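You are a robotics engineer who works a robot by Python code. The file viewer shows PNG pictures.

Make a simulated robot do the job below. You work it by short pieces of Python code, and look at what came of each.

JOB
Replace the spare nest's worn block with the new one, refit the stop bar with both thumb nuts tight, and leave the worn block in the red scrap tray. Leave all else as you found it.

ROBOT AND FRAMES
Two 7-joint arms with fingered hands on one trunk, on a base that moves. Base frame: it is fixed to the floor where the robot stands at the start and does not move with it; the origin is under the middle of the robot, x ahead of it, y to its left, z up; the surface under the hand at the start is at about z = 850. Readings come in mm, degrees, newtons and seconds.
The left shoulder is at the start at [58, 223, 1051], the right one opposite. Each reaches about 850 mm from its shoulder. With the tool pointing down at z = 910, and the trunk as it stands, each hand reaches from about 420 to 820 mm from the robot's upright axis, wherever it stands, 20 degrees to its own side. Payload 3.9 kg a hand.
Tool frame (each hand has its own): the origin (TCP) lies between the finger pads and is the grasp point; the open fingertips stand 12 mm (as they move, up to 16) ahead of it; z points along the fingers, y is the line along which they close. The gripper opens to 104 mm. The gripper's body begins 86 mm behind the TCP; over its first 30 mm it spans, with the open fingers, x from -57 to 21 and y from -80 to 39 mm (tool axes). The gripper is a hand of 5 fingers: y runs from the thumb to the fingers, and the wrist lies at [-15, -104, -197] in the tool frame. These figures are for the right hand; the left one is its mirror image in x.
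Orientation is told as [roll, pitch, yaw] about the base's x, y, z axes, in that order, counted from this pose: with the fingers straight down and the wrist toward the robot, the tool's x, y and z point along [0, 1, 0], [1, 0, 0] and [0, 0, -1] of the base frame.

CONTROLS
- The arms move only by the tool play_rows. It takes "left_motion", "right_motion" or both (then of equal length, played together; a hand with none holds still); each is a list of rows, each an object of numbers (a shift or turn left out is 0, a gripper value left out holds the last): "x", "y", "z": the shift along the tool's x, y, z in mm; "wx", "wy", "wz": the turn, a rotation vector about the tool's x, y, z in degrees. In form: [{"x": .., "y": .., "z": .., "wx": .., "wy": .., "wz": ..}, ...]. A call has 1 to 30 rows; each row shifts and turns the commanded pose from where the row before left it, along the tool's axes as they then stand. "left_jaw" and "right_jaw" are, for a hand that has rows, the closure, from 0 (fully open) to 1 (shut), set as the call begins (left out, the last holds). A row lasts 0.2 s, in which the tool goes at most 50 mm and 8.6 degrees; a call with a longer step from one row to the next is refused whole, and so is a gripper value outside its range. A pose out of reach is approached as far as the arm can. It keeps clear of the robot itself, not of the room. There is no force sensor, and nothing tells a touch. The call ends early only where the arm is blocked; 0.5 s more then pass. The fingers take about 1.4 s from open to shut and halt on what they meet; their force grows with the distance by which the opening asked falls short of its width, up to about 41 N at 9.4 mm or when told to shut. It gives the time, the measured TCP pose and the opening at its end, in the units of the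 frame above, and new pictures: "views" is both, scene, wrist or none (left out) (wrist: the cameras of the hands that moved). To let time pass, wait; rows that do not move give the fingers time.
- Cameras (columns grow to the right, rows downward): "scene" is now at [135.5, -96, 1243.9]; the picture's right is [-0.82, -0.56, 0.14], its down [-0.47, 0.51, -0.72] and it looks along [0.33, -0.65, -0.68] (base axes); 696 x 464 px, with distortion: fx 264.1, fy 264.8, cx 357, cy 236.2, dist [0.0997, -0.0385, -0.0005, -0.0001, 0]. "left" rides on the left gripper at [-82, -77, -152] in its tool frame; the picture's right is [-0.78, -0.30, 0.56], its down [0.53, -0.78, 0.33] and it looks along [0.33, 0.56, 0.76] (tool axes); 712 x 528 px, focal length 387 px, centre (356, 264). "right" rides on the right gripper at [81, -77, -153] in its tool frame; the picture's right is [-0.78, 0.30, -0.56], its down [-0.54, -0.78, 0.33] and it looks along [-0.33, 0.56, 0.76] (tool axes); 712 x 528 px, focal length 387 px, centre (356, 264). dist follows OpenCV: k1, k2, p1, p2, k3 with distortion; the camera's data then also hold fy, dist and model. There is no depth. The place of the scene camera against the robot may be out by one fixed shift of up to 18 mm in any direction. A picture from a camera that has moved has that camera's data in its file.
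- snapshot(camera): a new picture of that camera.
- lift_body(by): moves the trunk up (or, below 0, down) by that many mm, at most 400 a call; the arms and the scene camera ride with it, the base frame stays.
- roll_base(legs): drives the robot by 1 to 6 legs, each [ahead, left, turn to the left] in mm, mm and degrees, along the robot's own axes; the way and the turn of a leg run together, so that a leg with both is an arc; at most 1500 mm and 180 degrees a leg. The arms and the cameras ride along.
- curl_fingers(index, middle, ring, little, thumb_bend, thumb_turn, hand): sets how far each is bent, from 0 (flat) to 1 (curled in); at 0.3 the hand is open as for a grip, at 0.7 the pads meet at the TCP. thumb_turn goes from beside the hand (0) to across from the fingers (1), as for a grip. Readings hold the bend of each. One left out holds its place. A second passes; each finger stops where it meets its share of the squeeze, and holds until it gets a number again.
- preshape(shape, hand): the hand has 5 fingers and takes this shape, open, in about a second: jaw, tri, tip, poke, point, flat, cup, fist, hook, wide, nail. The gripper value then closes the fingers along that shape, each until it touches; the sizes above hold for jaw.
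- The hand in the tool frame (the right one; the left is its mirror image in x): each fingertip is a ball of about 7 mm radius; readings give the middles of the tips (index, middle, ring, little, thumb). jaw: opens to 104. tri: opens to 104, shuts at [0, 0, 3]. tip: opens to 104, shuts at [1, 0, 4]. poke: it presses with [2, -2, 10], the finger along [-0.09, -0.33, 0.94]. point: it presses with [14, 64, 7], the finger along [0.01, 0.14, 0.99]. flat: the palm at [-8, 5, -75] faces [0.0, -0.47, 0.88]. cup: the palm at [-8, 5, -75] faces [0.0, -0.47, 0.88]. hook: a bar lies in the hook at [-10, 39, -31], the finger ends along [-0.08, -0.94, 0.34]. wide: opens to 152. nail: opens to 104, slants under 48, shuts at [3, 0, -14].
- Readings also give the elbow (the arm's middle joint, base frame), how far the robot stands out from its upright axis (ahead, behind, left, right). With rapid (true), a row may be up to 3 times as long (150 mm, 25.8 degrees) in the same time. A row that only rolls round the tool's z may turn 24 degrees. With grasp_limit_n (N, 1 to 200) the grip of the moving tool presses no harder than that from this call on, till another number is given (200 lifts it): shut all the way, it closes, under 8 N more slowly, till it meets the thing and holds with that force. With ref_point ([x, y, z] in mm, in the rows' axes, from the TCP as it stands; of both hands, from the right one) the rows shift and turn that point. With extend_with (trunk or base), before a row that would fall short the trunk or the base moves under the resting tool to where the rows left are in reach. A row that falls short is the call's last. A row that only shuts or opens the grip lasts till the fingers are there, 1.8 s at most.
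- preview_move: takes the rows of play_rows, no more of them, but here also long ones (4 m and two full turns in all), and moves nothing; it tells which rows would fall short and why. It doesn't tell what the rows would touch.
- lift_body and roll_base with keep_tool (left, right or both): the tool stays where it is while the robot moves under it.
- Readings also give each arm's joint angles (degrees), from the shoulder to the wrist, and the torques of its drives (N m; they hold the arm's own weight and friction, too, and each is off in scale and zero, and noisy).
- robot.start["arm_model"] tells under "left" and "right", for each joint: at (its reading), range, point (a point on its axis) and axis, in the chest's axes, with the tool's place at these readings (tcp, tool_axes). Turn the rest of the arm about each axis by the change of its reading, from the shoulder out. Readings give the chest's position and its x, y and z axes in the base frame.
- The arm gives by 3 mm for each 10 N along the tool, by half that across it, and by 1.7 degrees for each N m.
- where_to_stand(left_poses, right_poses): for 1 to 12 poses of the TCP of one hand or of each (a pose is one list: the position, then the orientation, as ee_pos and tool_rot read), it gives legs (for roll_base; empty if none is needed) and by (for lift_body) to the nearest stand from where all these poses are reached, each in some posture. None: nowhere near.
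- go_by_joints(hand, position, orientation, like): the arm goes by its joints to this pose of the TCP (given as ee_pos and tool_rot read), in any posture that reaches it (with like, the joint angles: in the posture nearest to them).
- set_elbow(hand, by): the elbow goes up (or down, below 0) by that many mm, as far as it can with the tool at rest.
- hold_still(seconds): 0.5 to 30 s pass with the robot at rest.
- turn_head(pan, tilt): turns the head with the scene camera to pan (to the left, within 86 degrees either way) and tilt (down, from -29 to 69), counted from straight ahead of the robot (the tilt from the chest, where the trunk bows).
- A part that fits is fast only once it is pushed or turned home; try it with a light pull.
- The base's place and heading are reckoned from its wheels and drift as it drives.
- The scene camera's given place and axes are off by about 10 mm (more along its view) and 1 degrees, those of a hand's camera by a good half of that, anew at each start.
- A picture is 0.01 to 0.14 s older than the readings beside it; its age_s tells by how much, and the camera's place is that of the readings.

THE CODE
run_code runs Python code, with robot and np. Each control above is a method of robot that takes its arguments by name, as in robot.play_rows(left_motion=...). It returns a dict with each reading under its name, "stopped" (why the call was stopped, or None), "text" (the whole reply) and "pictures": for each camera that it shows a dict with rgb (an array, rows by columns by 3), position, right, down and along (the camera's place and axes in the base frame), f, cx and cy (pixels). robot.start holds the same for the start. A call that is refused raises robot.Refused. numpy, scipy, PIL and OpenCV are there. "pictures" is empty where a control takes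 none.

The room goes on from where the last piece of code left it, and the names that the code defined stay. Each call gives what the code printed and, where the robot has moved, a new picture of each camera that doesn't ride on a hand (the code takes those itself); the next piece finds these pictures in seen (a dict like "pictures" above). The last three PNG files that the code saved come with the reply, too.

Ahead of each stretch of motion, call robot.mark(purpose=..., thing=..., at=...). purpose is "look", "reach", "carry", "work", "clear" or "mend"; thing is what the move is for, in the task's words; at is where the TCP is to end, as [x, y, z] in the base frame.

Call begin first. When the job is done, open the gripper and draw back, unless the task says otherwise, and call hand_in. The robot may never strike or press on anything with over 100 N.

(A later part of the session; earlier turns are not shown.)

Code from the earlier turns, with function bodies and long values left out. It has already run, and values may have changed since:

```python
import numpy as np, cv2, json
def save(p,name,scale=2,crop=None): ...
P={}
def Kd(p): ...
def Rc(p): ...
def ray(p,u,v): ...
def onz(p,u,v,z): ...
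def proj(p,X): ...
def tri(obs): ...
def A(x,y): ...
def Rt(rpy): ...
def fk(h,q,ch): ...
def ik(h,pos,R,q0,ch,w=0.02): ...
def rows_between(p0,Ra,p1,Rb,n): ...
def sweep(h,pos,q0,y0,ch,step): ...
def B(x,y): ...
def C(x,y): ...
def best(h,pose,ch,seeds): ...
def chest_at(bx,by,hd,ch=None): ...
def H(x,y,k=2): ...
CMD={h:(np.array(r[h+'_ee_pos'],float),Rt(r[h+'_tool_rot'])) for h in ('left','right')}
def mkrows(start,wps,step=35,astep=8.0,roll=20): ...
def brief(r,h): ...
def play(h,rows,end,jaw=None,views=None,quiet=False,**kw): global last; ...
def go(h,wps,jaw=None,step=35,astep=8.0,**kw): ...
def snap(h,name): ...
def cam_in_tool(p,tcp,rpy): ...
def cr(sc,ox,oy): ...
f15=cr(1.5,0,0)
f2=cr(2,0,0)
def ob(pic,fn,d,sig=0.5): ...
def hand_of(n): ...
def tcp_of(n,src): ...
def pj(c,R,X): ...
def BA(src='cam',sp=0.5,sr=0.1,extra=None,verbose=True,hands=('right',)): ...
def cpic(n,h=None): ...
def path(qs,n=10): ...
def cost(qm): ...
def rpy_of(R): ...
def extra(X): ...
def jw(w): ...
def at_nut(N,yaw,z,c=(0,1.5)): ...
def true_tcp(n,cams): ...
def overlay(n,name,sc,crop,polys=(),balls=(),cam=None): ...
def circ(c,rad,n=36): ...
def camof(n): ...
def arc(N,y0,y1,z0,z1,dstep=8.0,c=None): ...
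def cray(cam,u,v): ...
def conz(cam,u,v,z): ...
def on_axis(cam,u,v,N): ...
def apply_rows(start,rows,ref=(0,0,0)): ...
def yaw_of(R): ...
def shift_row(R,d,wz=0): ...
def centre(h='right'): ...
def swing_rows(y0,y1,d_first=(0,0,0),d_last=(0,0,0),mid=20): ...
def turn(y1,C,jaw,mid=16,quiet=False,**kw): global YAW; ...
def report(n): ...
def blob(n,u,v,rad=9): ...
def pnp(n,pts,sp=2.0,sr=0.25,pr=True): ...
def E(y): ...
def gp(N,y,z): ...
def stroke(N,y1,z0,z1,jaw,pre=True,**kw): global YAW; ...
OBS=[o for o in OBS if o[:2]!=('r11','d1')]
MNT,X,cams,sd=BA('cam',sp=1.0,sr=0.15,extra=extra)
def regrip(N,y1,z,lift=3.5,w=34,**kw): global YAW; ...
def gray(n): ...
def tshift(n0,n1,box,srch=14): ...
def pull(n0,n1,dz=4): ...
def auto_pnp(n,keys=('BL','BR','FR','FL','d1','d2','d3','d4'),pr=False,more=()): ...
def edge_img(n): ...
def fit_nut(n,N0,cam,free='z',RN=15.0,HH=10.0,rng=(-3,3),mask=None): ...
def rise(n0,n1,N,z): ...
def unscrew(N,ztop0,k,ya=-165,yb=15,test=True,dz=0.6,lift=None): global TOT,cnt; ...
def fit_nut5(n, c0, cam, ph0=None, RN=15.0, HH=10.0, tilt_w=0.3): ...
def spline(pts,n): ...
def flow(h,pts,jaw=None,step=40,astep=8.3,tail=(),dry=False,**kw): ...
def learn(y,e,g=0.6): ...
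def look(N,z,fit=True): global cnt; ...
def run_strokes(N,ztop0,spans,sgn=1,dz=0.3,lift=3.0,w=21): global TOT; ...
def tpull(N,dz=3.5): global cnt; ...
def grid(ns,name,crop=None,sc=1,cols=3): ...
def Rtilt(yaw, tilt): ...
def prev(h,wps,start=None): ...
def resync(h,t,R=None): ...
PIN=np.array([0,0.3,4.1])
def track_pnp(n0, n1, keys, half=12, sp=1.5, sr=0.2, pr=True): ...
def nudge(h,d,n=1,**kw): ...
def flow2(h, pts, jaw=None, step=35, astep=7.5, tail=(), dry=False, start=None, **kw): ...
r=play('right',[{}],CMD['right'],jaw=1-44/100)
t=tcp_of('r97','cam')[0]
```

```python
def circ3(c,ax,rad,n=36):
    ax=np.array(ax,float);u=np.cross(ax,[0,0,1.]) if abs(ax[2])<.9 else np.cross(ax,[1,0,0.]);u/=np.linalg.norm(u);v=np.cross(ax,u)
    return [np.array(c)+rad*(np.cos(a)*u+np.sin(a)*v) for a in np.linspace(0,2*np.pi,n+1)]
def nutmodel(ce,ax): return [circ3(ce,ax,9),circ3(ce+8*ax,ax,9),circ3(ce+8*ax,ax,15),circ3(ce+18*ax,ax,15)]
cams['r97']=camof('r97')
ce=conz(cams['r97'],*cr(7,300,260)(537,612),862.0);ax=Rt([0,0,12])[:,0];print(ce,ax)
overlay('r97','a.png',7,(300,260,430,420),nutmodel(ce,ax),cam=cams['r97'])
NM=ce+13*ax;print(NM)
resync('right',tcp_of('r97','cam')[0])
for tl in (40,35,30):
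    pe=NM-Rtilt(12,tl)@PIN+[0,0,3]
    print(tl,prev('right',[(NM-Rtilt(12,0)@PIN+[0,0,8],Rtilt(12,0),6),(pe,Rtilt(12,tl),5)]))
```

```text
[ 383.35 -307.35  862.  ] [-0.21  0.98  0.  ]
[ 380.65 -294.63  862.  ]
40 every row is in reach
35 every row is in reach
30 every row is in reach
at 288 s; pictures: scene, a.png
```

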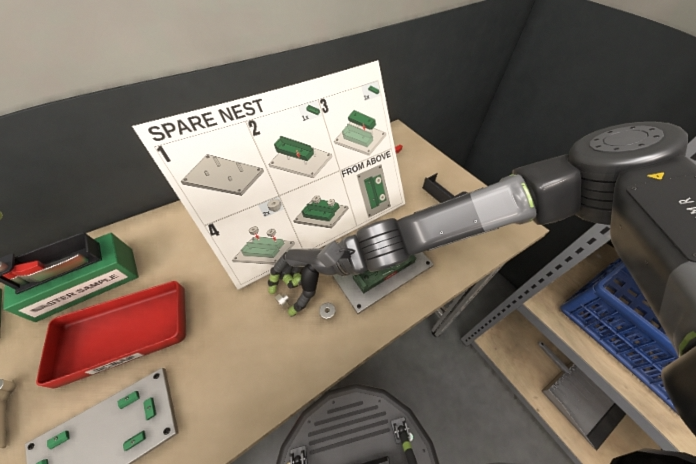

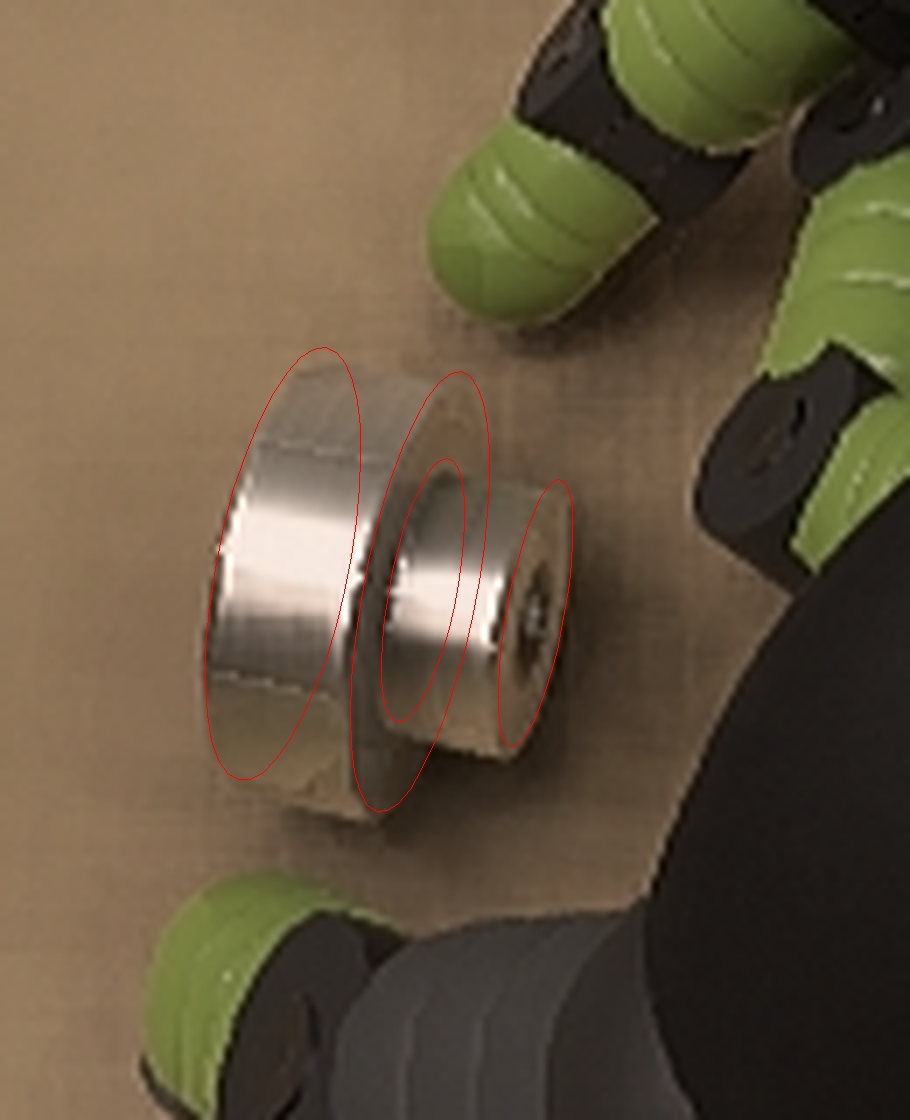

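```python
NM=np.array([380.0,-295.0,862.0])
pts=[[*(NM-Rtilt(12,tl)@PIN+[0,0,dz]),12,tl] for tl,dz in ((-25,5),(0,7),(22,6),(40,3))]
r=flow2('right',pts,start=(12,-45))
if r:
    snap('right','r98');t,R=tcp_of('r98','cam');print(t,'pinch',t+R@PIN,P['r98']['tips'][[0,4]])
    overlay('r98','a.png',7,(290,250,430,420),nutmodel(NM-13*ax,ax),cam=camof('r98'));save(P['r98'],'b.png',1.5)
```

```text
t 292.3 right pos [ 380.9 -292.2  869.2] rot [-39.9   0.2  11.3] w 45.2 | err [1.74 0.28 1.06] [ 0.06  0.22 -0.7 ] stopped None
    q [  84.2  -13.7 -114.   106.7 -142.6  107.2 -102.5] elbow [ 295.2 -486.6 1132. ]
[ 380.02 -292.91  869.66] pinch [ 380.82 -295.44  866.52] [[ -0.2  30.4   4.3]
 [  0.4 -31.    3.4]]
at 292 s; pictures: scene, a.png, b.png
```

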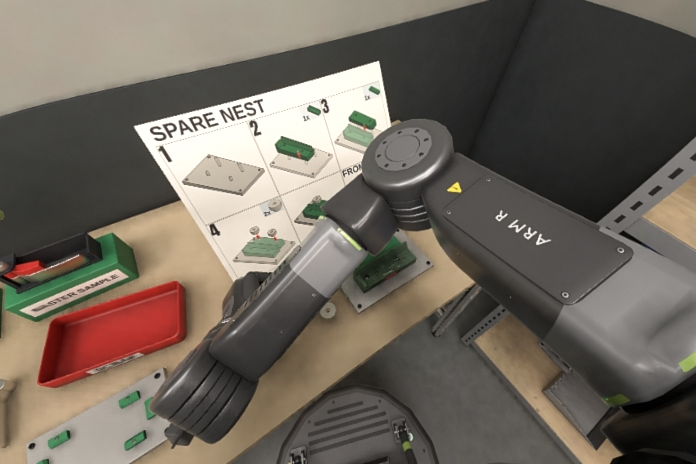

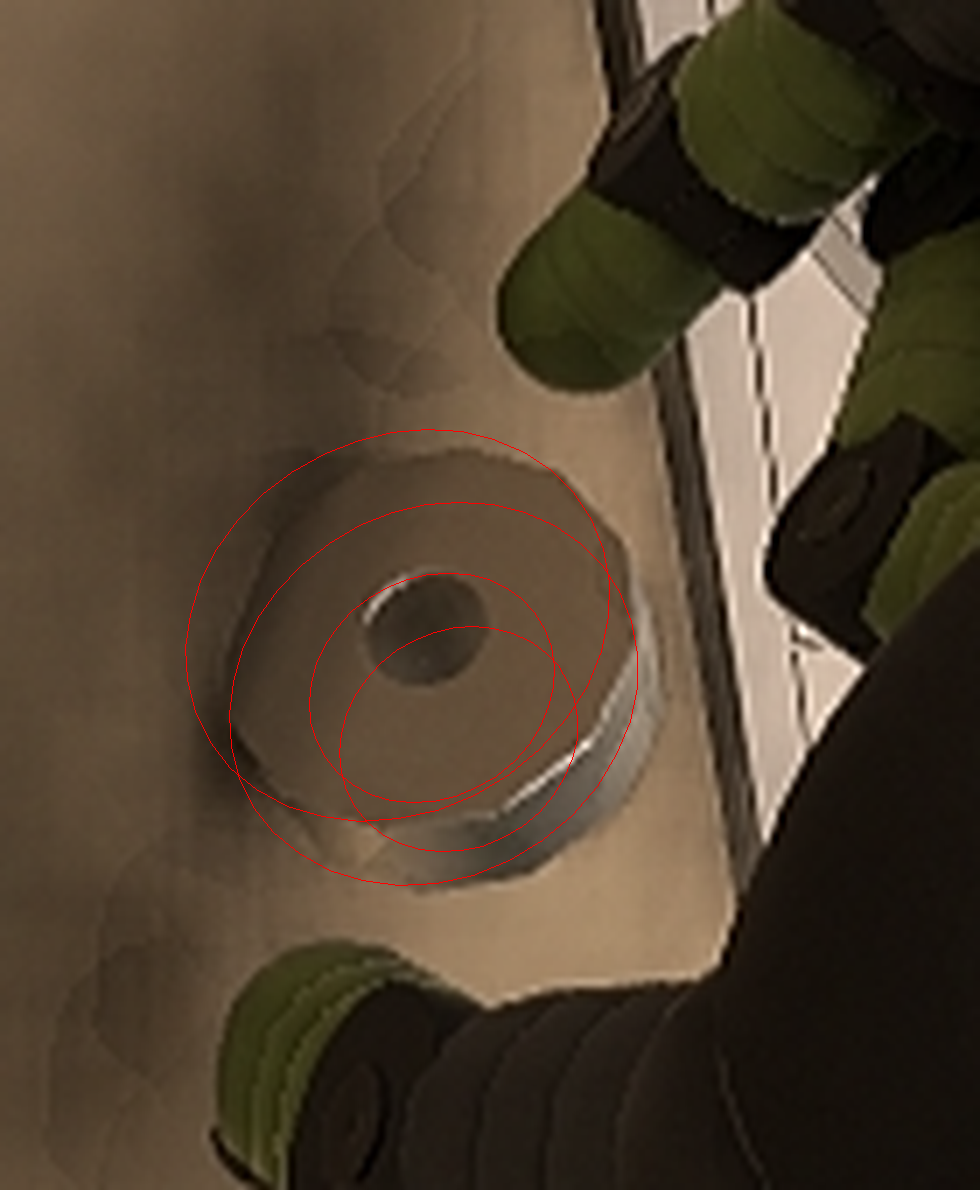

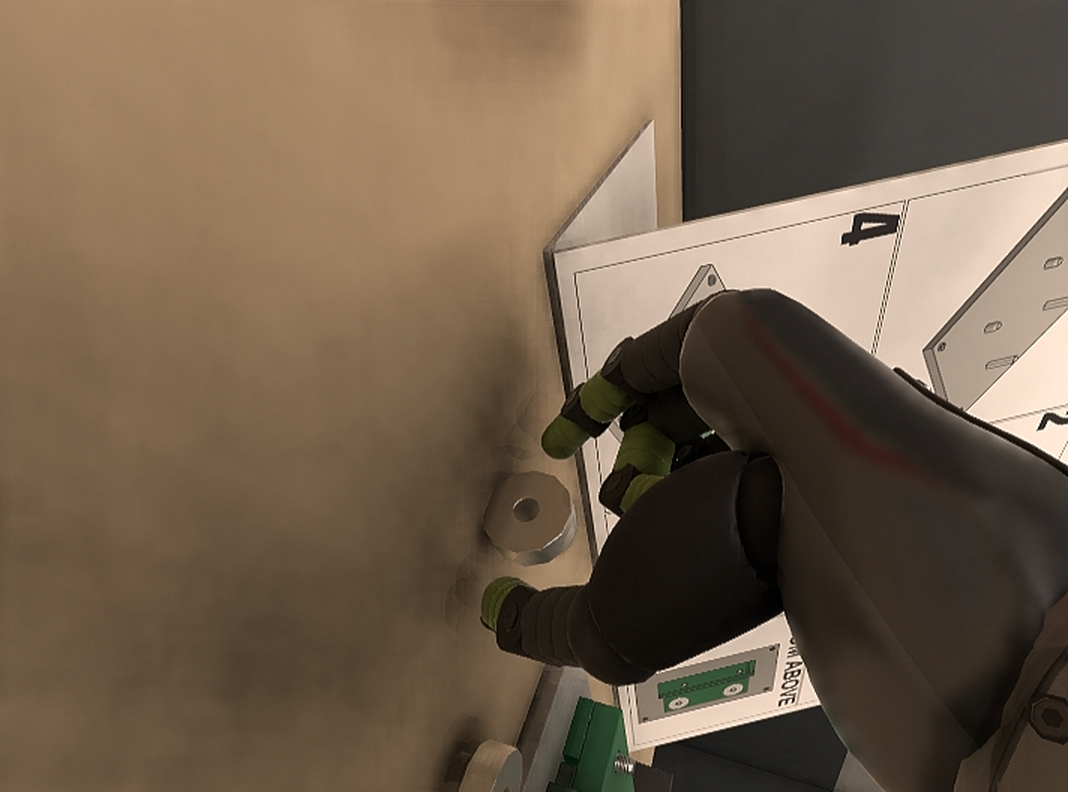

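```python
save(P['r97'],'a.png',2);save(P['r98'],'b.png',4,(280,400,560,528));save(P['r98'],'c.png',3.5,(340,110,712,300))
```

```text
at 292 s; pictures: a.png, b.png, c.png
```

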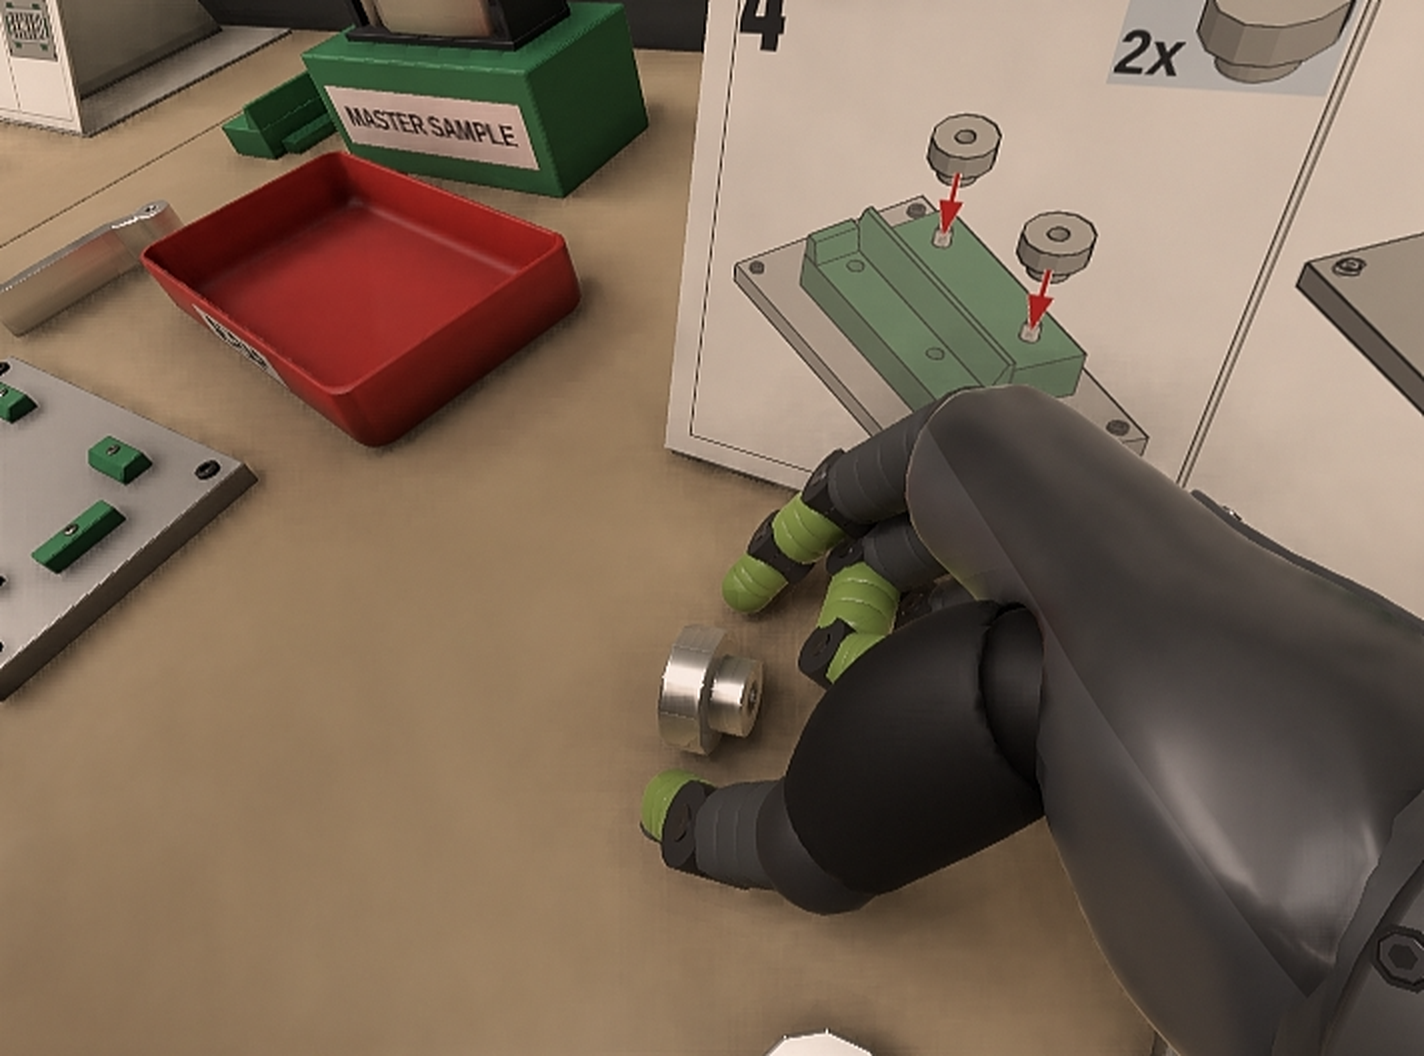

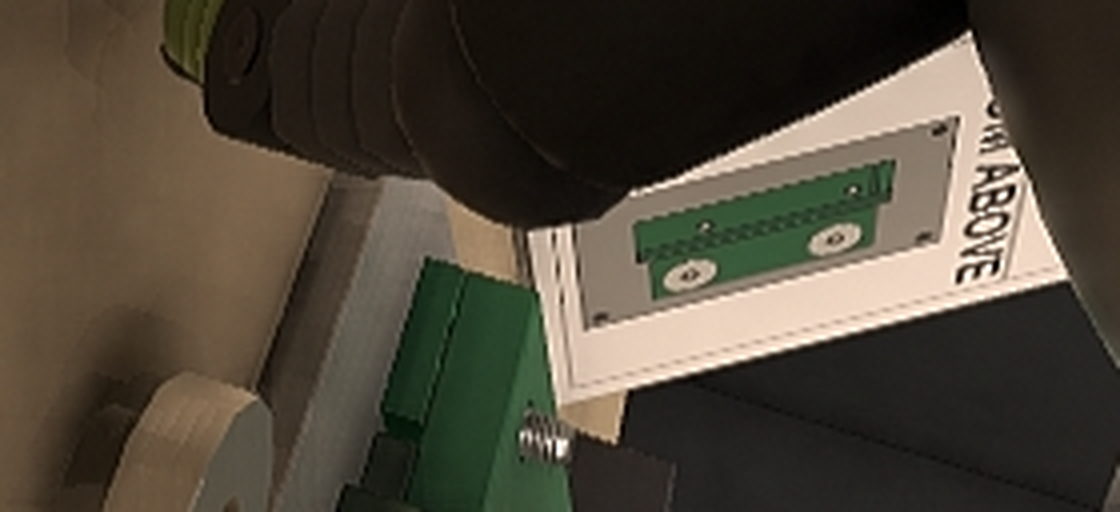

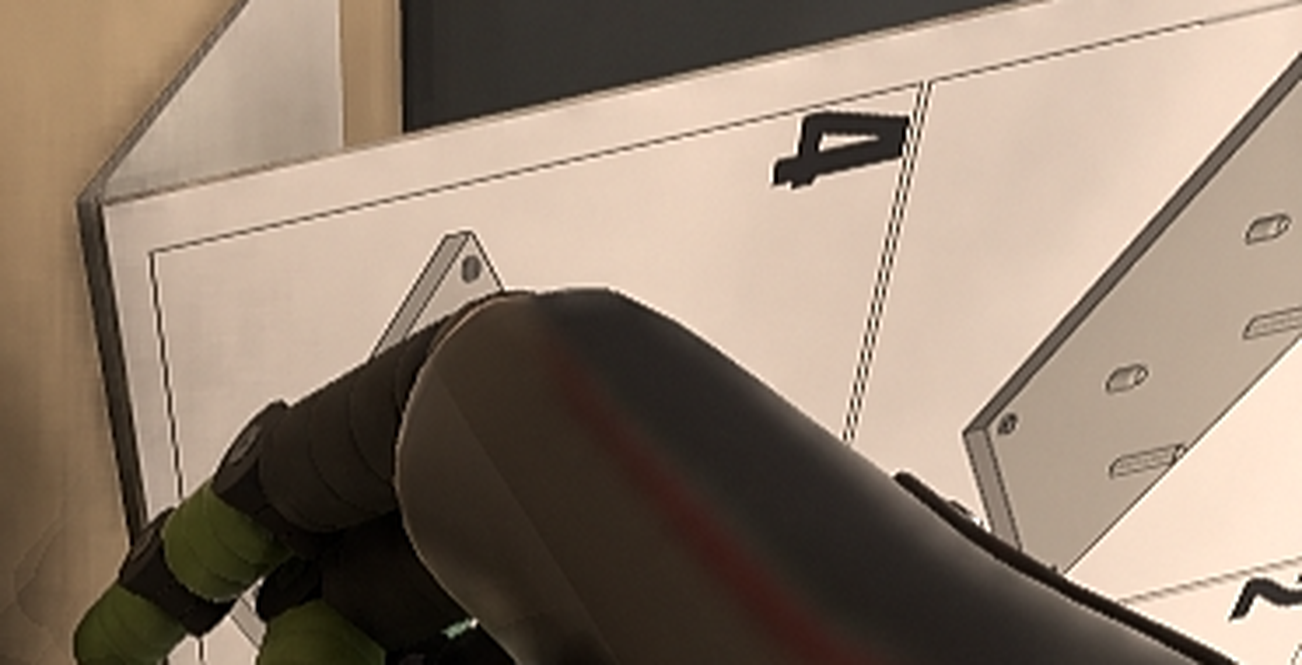

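```python
ob('r97',f2,dict(cBL=(665,445),cIn=(691,435),e1=(756,267),e2=(735,264),four=(777,51)),0.6)
ob('r98',cr(3.5,340,110),dict(cBL=(104,205),cIn=(150,253),e1=(471,268),e2=(468,231),four=(773,184)),0.6)
ob('r98',cr(4,280,400),dict(d2=(600,318),d3=(940,130),d4=(924,237),dn1=(835,240),dn2=(690,275),barBL=(535,290),stud1=(568,441)),0.6)
ob('r52',f15,dict(cBL=(198,39),cIn=(235,31),d1=(810,288),d2=(860,314),d3=(934,135),d4=(979,177),dn1=(934,211),dn2=(881,273)),0.7)
# the lying nut: centre of the collar end in r97, centre of the top face in r98
ob('r97',cr(7,300,260),dict(ncol=(536,619)));ob('r98',cr(7,290,250),dict(ntop=(427,627)))
OBS.append(('r97','ntop',*pj(*cams['r97'],NM+5*ax+[-.2,0,0])[0],1.0))
OBS=[o for o in OBS if o[1]!='ncol']
MNT,Xn,cn,sd=BA('cam',sp=1.0,sr=0.15,extra=extra);cams.update(cn)
t,R=true_tcp('r98',cams);print('ntop',Xn['ntop'],'pinch',t+R@PIN,'nut1',Xn['nut1'])
X.update(Xn)
overlay('r98','a.png',7,(290,250,430,420),nutmodel(Xn['ntop']-18*ax,ax),cam=cams['r98'])
```

```text
cost 65.0 rms 0.36 mount [ 1.89 -4.16  1.61  1.24 -0.04 -0.32] sd [0.49 0.57 0.73 0.11 0.09 0.11]
   r1 [-0.54  0.17 -0.2  -0.02 -0.02  0.03]
   r10 [-0.57  0.41  0.12 -0.01 -0.01 -0.01]
   r11 [ 1.23 -0.78 -0.09  0.09 -0.02  0.11]
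   r2 [ 0.32  0.42  0.3  -0.01  0.05 -0.03]
   r3 [-0.15  0.2   0.49 -0.01  0.05 -0.01]
   r4 [ 0.65 -0.7  -0.51 -0.02  0.03 -0.04]
   r5 [-0.48 -1.18  0.31 -0.04 -0.03 -0.05]
   r52 [-0.15  0.04  1.54 -0.06 -0.11 -0.05]
   r53 [ 0.13 -0.19 -0.19 -0.   -0.01 -0.04]
   r87 [-0.05  0.21  0.1   0.05 -0.09  0.  ]
   r88 [ 0.38  1.09 -0.6  -0.02  0.01  0.06]
   r9 [-0.28  0.19  0.02 -0.06 -0.03  0.  ]
   r90 [-0.02  0.61 -0.11  0.04  0.07 -0.01]
   r97 [ 0.07 -0.32  0.   -0.03 -0.02  0.  ]
   r98 [-0.38 -0.26 -0.99  0.06  0.04  0.06]
  outlier ('r11', 'BR') [-1.66 -0.64]
ntop [ 378.39 -290.95  863.35] pinch [ 380.44 -295.7   865.53] nut1 [ 371.84 -461.14  897.81]
at 292 s; pictures: a.png
```

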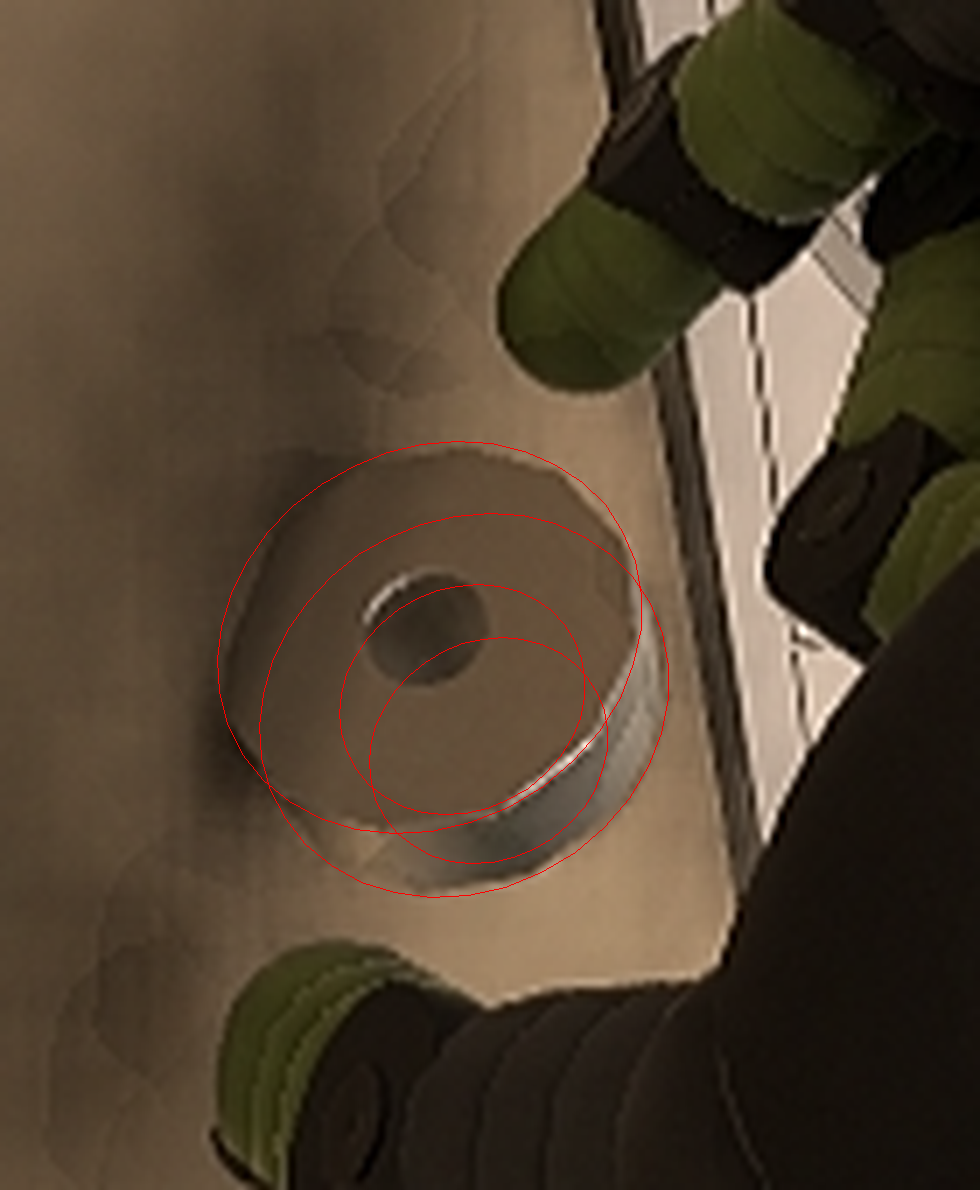

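```python
r=nudge('right',[-1,-0.5,-2.6],quiet=True)
r=play('right',[{}],CMD['right'],jaw=1.0,grasp_limit_n=7)
snap('right','r99');print(P['r99']['tips'][[0,4]])
r=nudge('right',[0,0,7],2)
snap('right','r100');print(P['r100']['tips'][[0,4]])
grid(['r99','r100'],'a.png',(300,260,430,420),6,2)
```

```text
t 294.7 right pos [ 380.8 -292.8  866.5] rot [-39.9   0.2  11.3] w 22.7 | err [2.64 0.18 0.96] [ 0.06  0.22 -0.7 ] stopped None
    q [  82.7  -13.1 -113.2  106.9 -144.2  108.3 -103.8] elbow [ 294.5 -486.9 1124.1]
[[  0.9  15.9   3.7]
 [  0.1 -21.8   3.2]]
t 295.5 right pos [ 380.5 -293.8  873.7] rot [-39.9   0.2  11.3] w 21.4 | err [ 2.34 -0.82  1.16] [ 0.06  0.22 -0.7 ] stopped None
    q [  81.1  -12.  -110.8  107.6 -146.   110.3 -106.3] elbow [ 293.2 -494.3 1112.8]
[[  0.9  15.9   3.7]
 [  0.1 -21.8   3.2]]
at 296 s; pictures: scene, a.png
```

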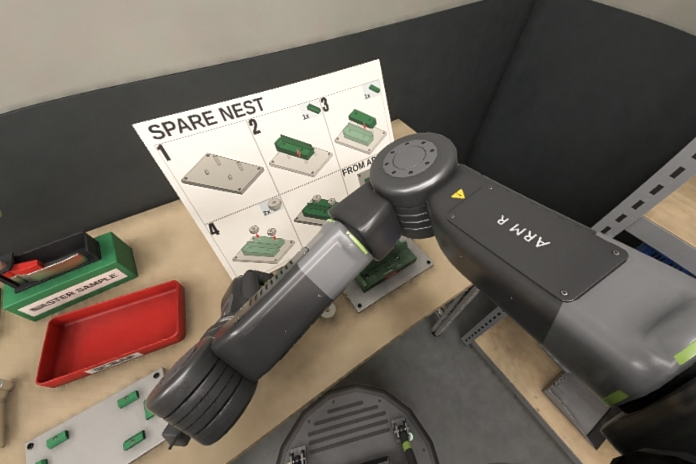

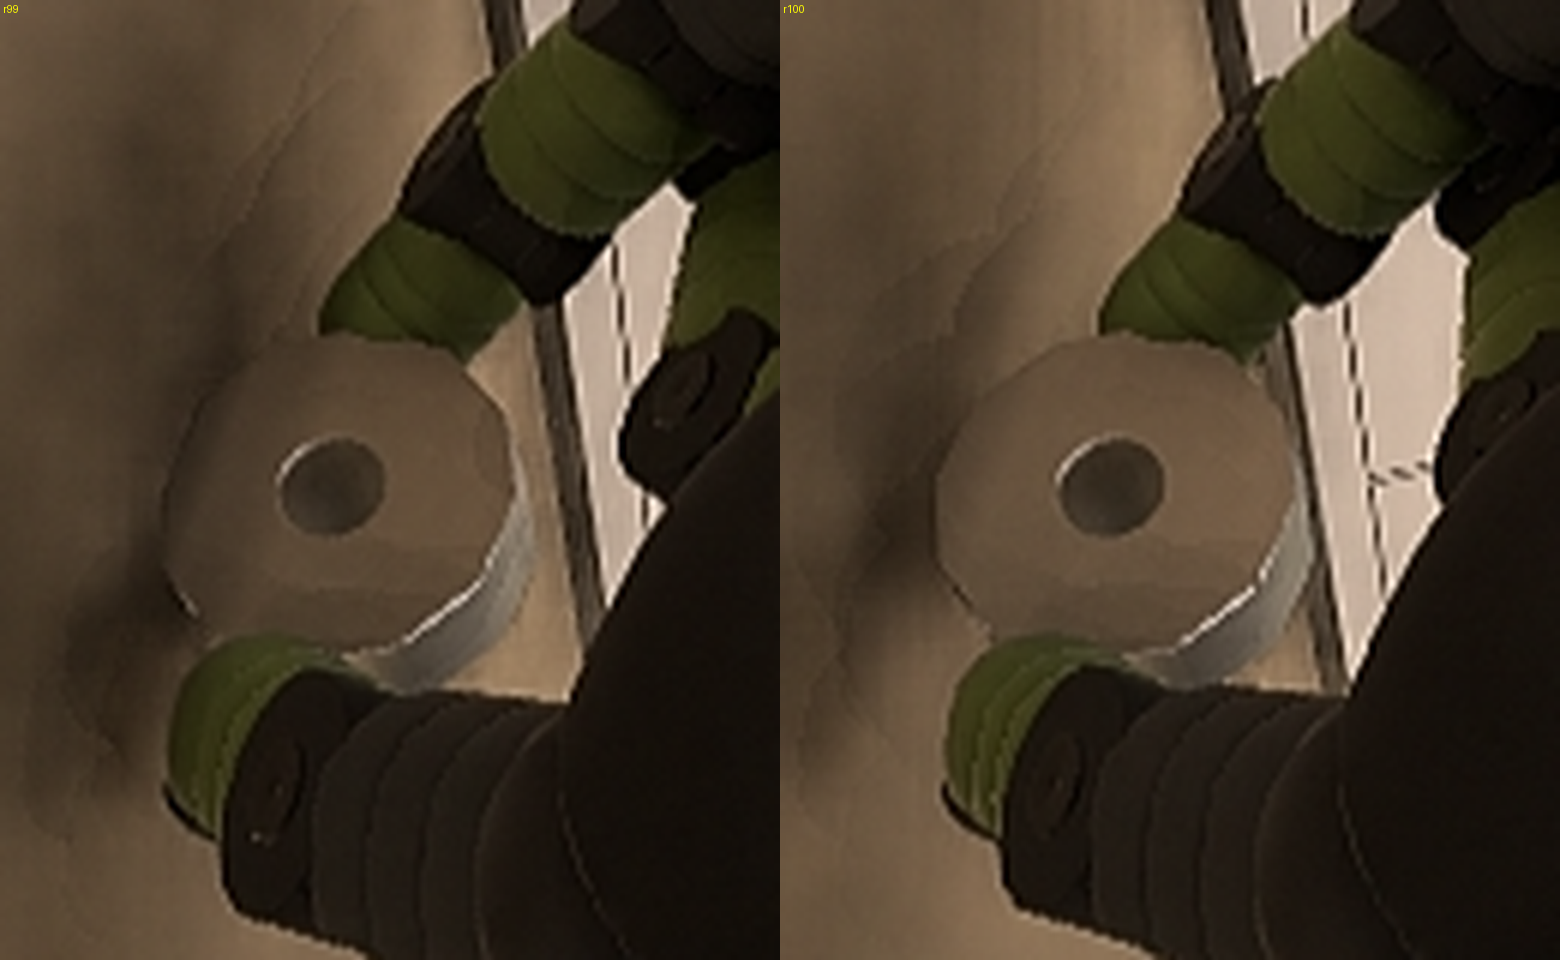

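```python
resync('right',tcp_of('r100','cam')[0])
pts=[[*(np.array([380,-298,z])-Rtilt(12,tl)@PIN),12,tl] for tl,z in ((20,873),(0,874),(-25,872),(-46,868))]
r=flow2('right',pts,start=(12,40))
if r:
    snap('right','r101');t,R=tcp_of('r101','cam');print(t,'pinch',t+R@PIN,np.array(r['right_ee_pos'])+R@PIN,P['r101']['tips'][[0,4]],tshift('r100','r101',(330,320,385,365)))
    save(P['r101'],'a.png',6,(300,260,430,420))
```

```text
t 298.7 right pos [ 381.4 -300.3  871.6] rot [46.1  0.3 11.2] w 21.4 | err [1.08 0.65 0.75] [ 0.04  0.31 -0.8 ] stopped None
    q [  59.1   35.9  -86.6  112.8 -120.5   29.4 -120.1] elbow [ 124.  -708.2 1031.1]
[ 380.26 -300.27  872.56] pinch [ 379.96 -297.31  869.72] [ 381.09 -297.34  868.76] [[  0.9  15.9   3.7]
 [  0.1 -21.8   3.2]] (array([-0.71,  0.06]), 0.66)
at 299 s; pictures: scene, a.png
```

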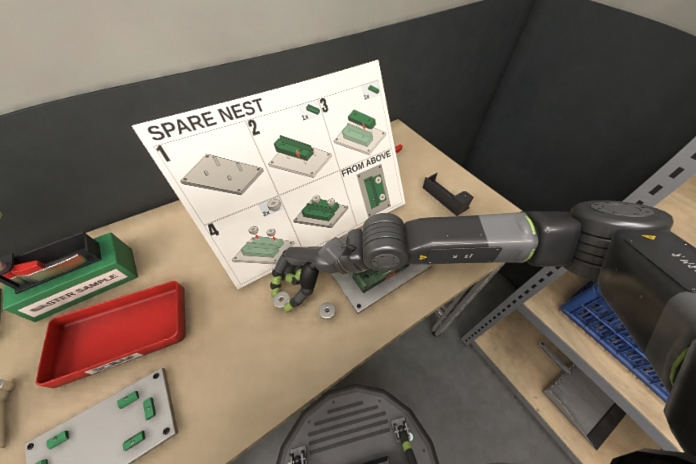

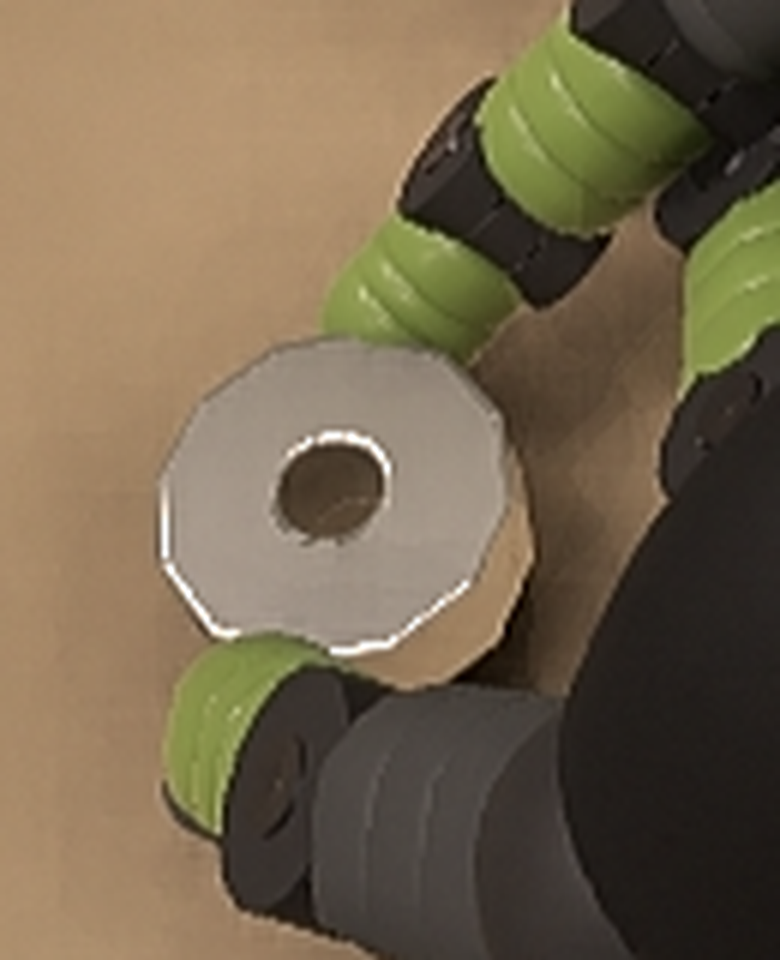

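```python
r=nudge('right',[0,0,-8.6],3)
snap('right','r102');print(P['r102']['tips'][[0,4]],tshift('r101','r102',(330,320,385,365)))
robot.mark(purpose="clear", thing="left thumb nut", at=[380,-310,930])
r=play('right',[{}],CMD['right'],jaw=1-46/100,quiet=True)
snap('right','r103')
grid(['r102','r103'],'a.png',(300,260,430,420),6,2)
resync('right',tcp_of('r103','cam')[0])
```

```text
t 299.5 right pos [ 381.6 -299.9  865.4] rot [46.1  0.1 11.4] w 21.4 | err [1.28 1.05 3.15] [ 0.08  0.12 -0.6 ] stopped None
    q [  58.4   35.8  -87.   112.  -120.7   28.5 -120.8] elbow [ 120.1 -708.8 1029.6]
[[  0.9  15.9   3.7]
 [  1.  -22.1   3.1]] (array([-0.05, -0.72]), 0.9)
at 301 s; pictures: scene, a.png
```

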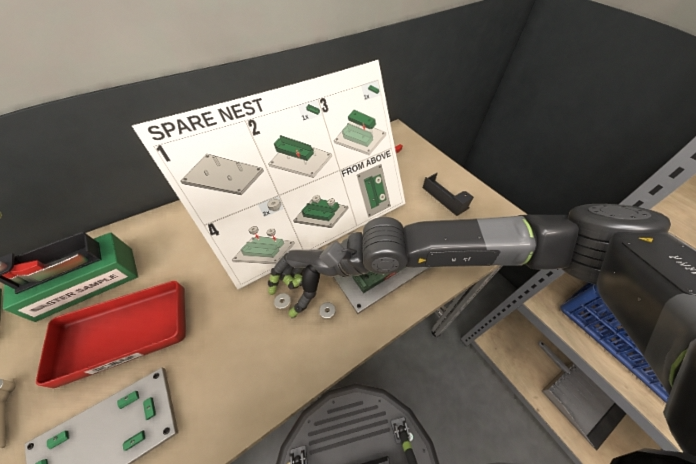

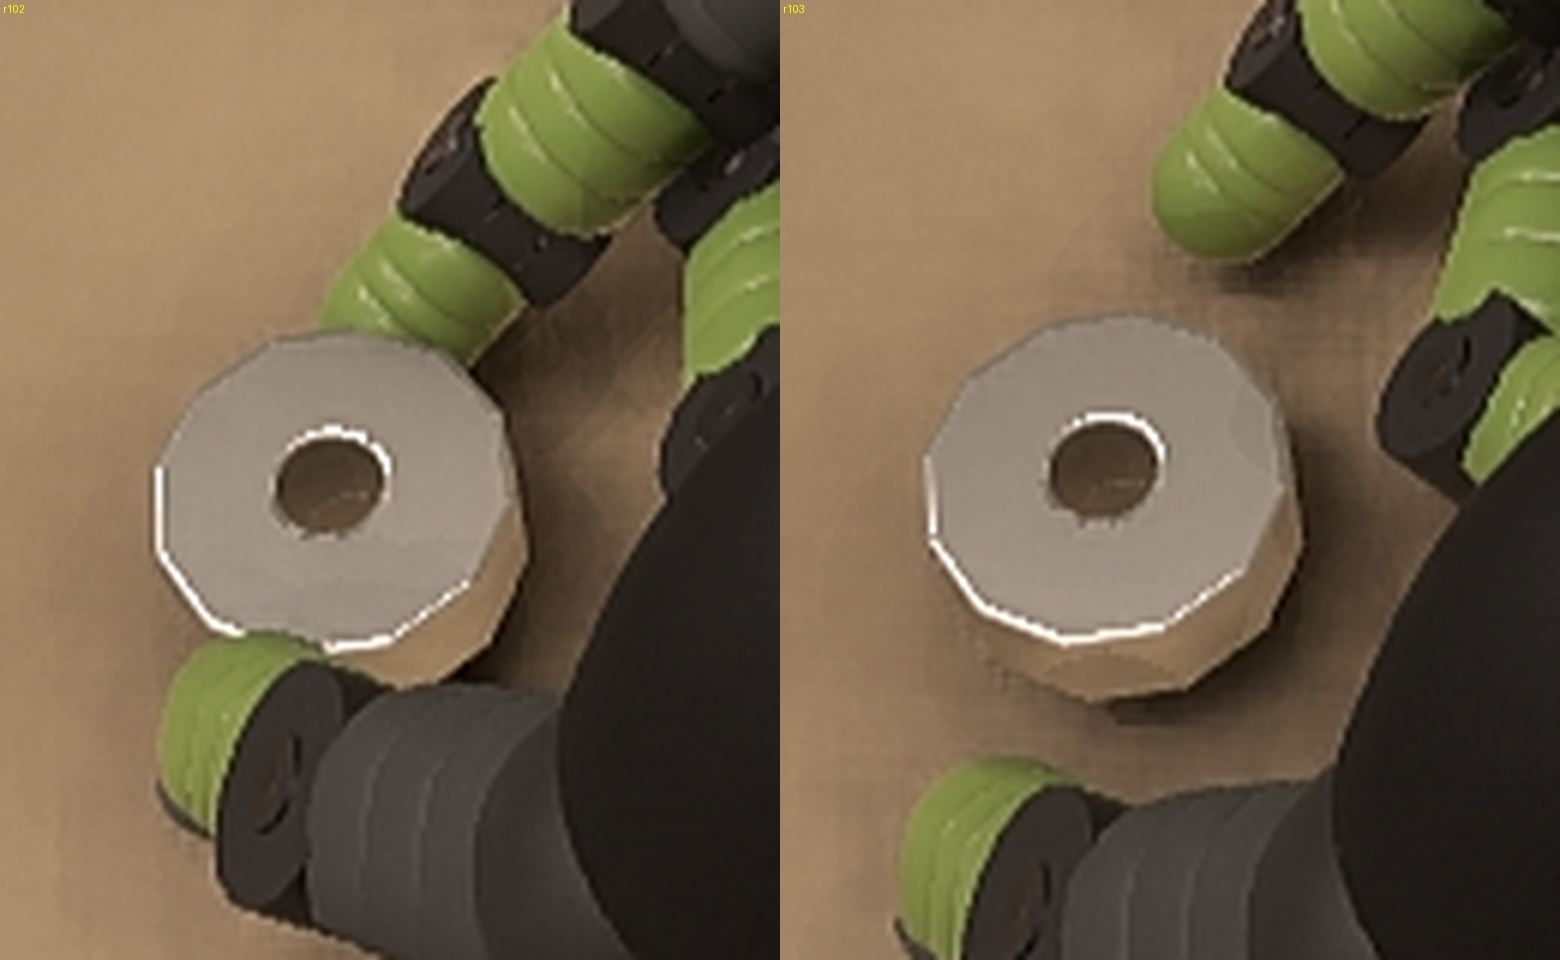

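```python
BENCH1=conz(camof('r103'),*cr(6,300,260)(325,467),866.3);print(BENCH1)
robot.mark(purpose="reach", thing="stop bar", at=[371,-499,872])
r=flow2('right',[[380,-305,890,8,-38],[376,-390,935,-35,-12],[371,-499,938,-91.8,0]],start=(12,-46),astep=8.3,step=45)
r=robot.preshape(shape='wide',hand='right');last=r;print(r['right_fingertips'],r['right_bend'],r['right_width'])
snap('right','r104');save(P['r104'],'a.png',1.5)
```

```text
[ 379.25 -297.18  866.3 ]
t 305.3 right pos [ 370.3 -497.9  937.2] rot [  0.2   0.  -92.6] w 46.7 | err [-0.7  1.1 -0.8] [-0.01 -0.2  -0.8 ] stopped None
    q [  96.6   19.8 -103.5  110.5 -102.7  112.1  -20.6] elbow [ 229.5 -663.3 1201.9]
[[5.3, 81.9, -14.0], [-11.9, 80.7, -12.8], [-28.9, 78.4, -13.9], [-46.4, 69.3, -28.0], [-1.6, -82.8, -13.7]] [0.15, 0.17, 0.16, 0.14, 0.0, 1.0] 152.0
at 306 s; pictures: scene, a.png
```

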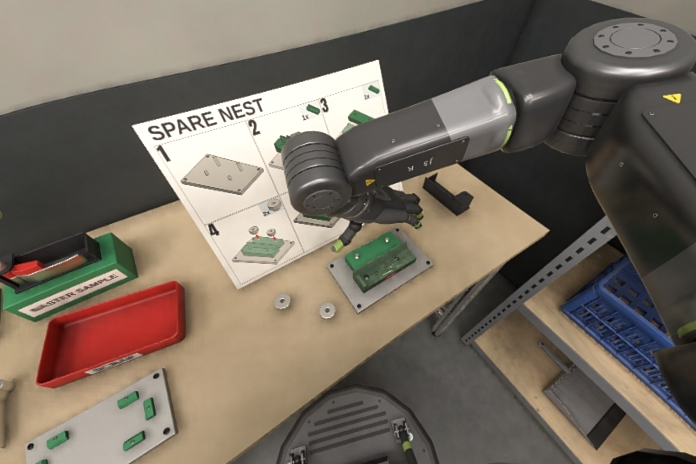

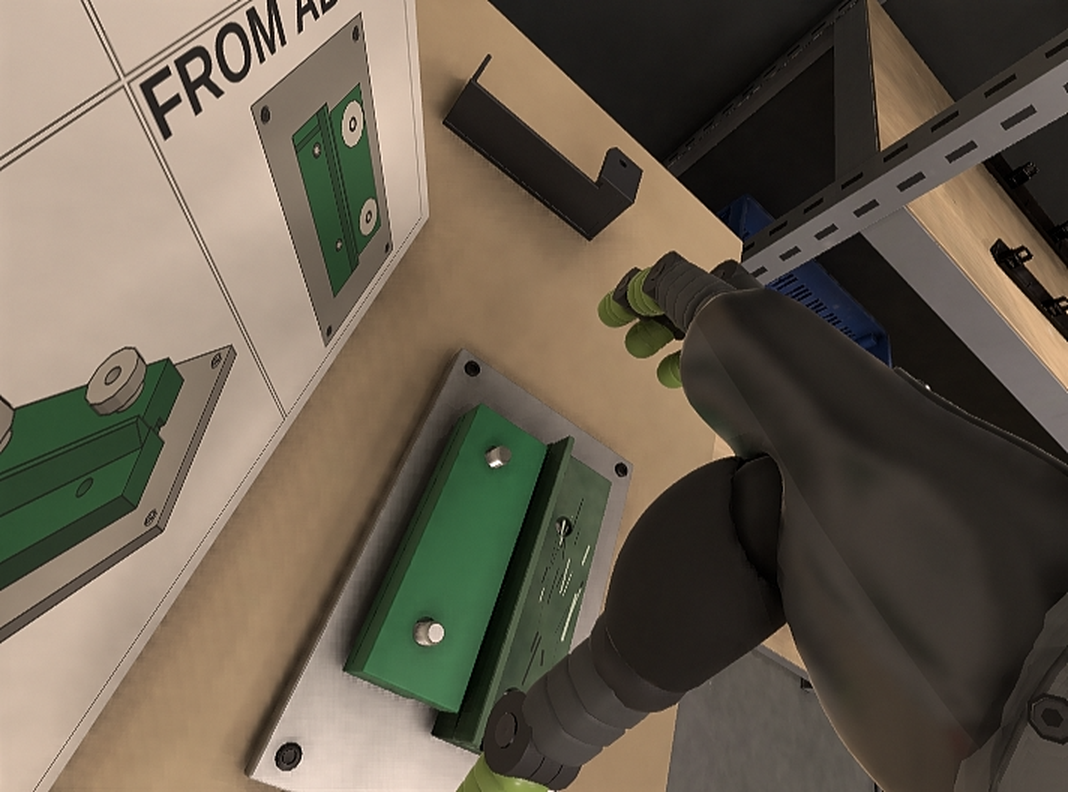

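```python
r=robot.curl_fingers(index=0.215,middle=0.22,ring=0.92,little=0.92,thumb_bend=0.16,hand='right');last=r;print(r['right_fingertips'],r['right_bend'],r['right_width'],r['right_shape'])
snap('right','r105');t,R,used=auto_pnp('r105',pr=True);save(P['r105'],'a.png',1.5)
```

```text
[[8.1, 78.2, -7.7], [-11.0, 79.3, -6.3], [-35.4, 67.1, -8.6], [-48.5, 52.9, -16.1], [-16.2, -65.9, -4.4]] [0.18, 0.19, 0.25, 0.33, 0.25, 1.0] 130.8 fingers
r105 pnp [ 371.66 -496.92  937.7 ] [  0.1    0.09 -92.45] delta [-1.56  0.05 -0.46 -0.02  0.12  0.03] res [ 0.08 -0.18  0.1  -0.07  0.23  0.17 -0.13  0.29 -0.11 -0.02]
['BL', 'BR', 'FR', 'd1', 'd4']
at 307 s; pictures: scene, a.png
```

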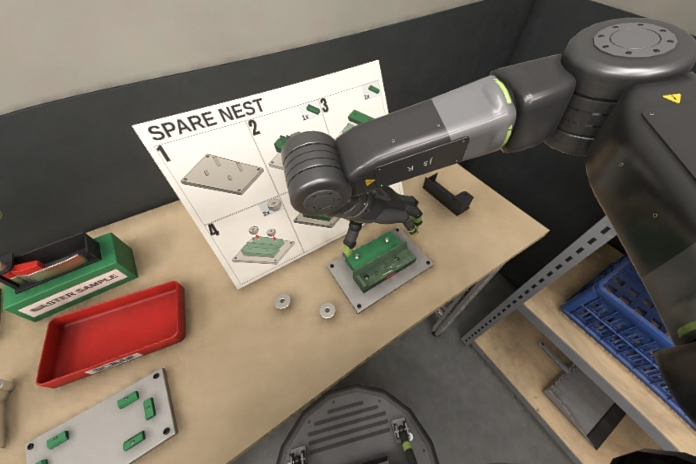

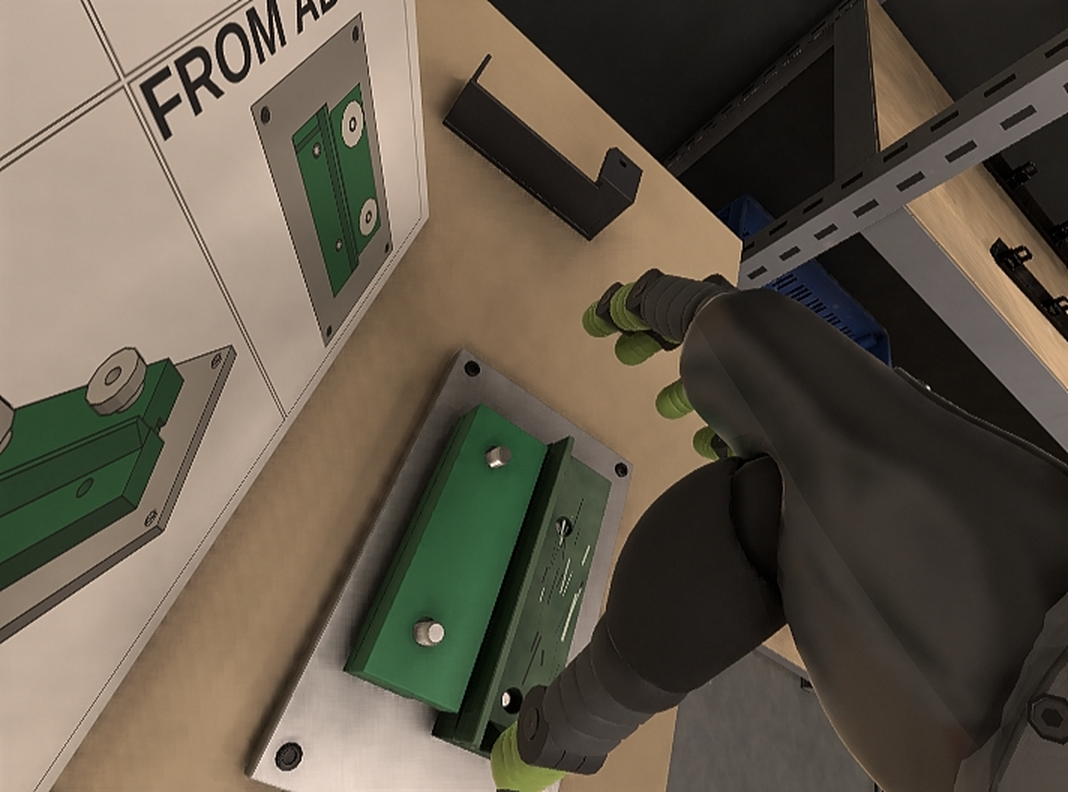

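```python
resync('right',t,R)
r=play('right',[{}]*4,CMD['right'],grasp_limit_n=30);print(r['right_fingertips'],r['right_bend'],r['right_width'],r['right_shape'])
snap('right','r106');save(P['r106'],'a.png',1.5)
```

```text
t 308.8 right pos [ 370.5 -497.4  937.4] rot [  0.1   0.  -92.5] w 123.4 | err [-1.16 -0.48 -0.3 ] [-0.09 -0.   -0.05] stopped None
    q [  96.5   19.8 -103.5  110.5 -102.7  112.1  -20.6] elbow [ 227.  -659.5 1203.2]
[[6.3, 69.2, -2.4], [-10.4, 73.6, 0.9], [-27.1, 6.5, -13.2], [-40.3, 5.4, -9.6], [-18.1, -67.1, -4.8]] [0.22, 0.22, 0.73, 0.7, 0.2, 1.0] 123.4 fingers
at 309 s; pictures: scene, a.png
```

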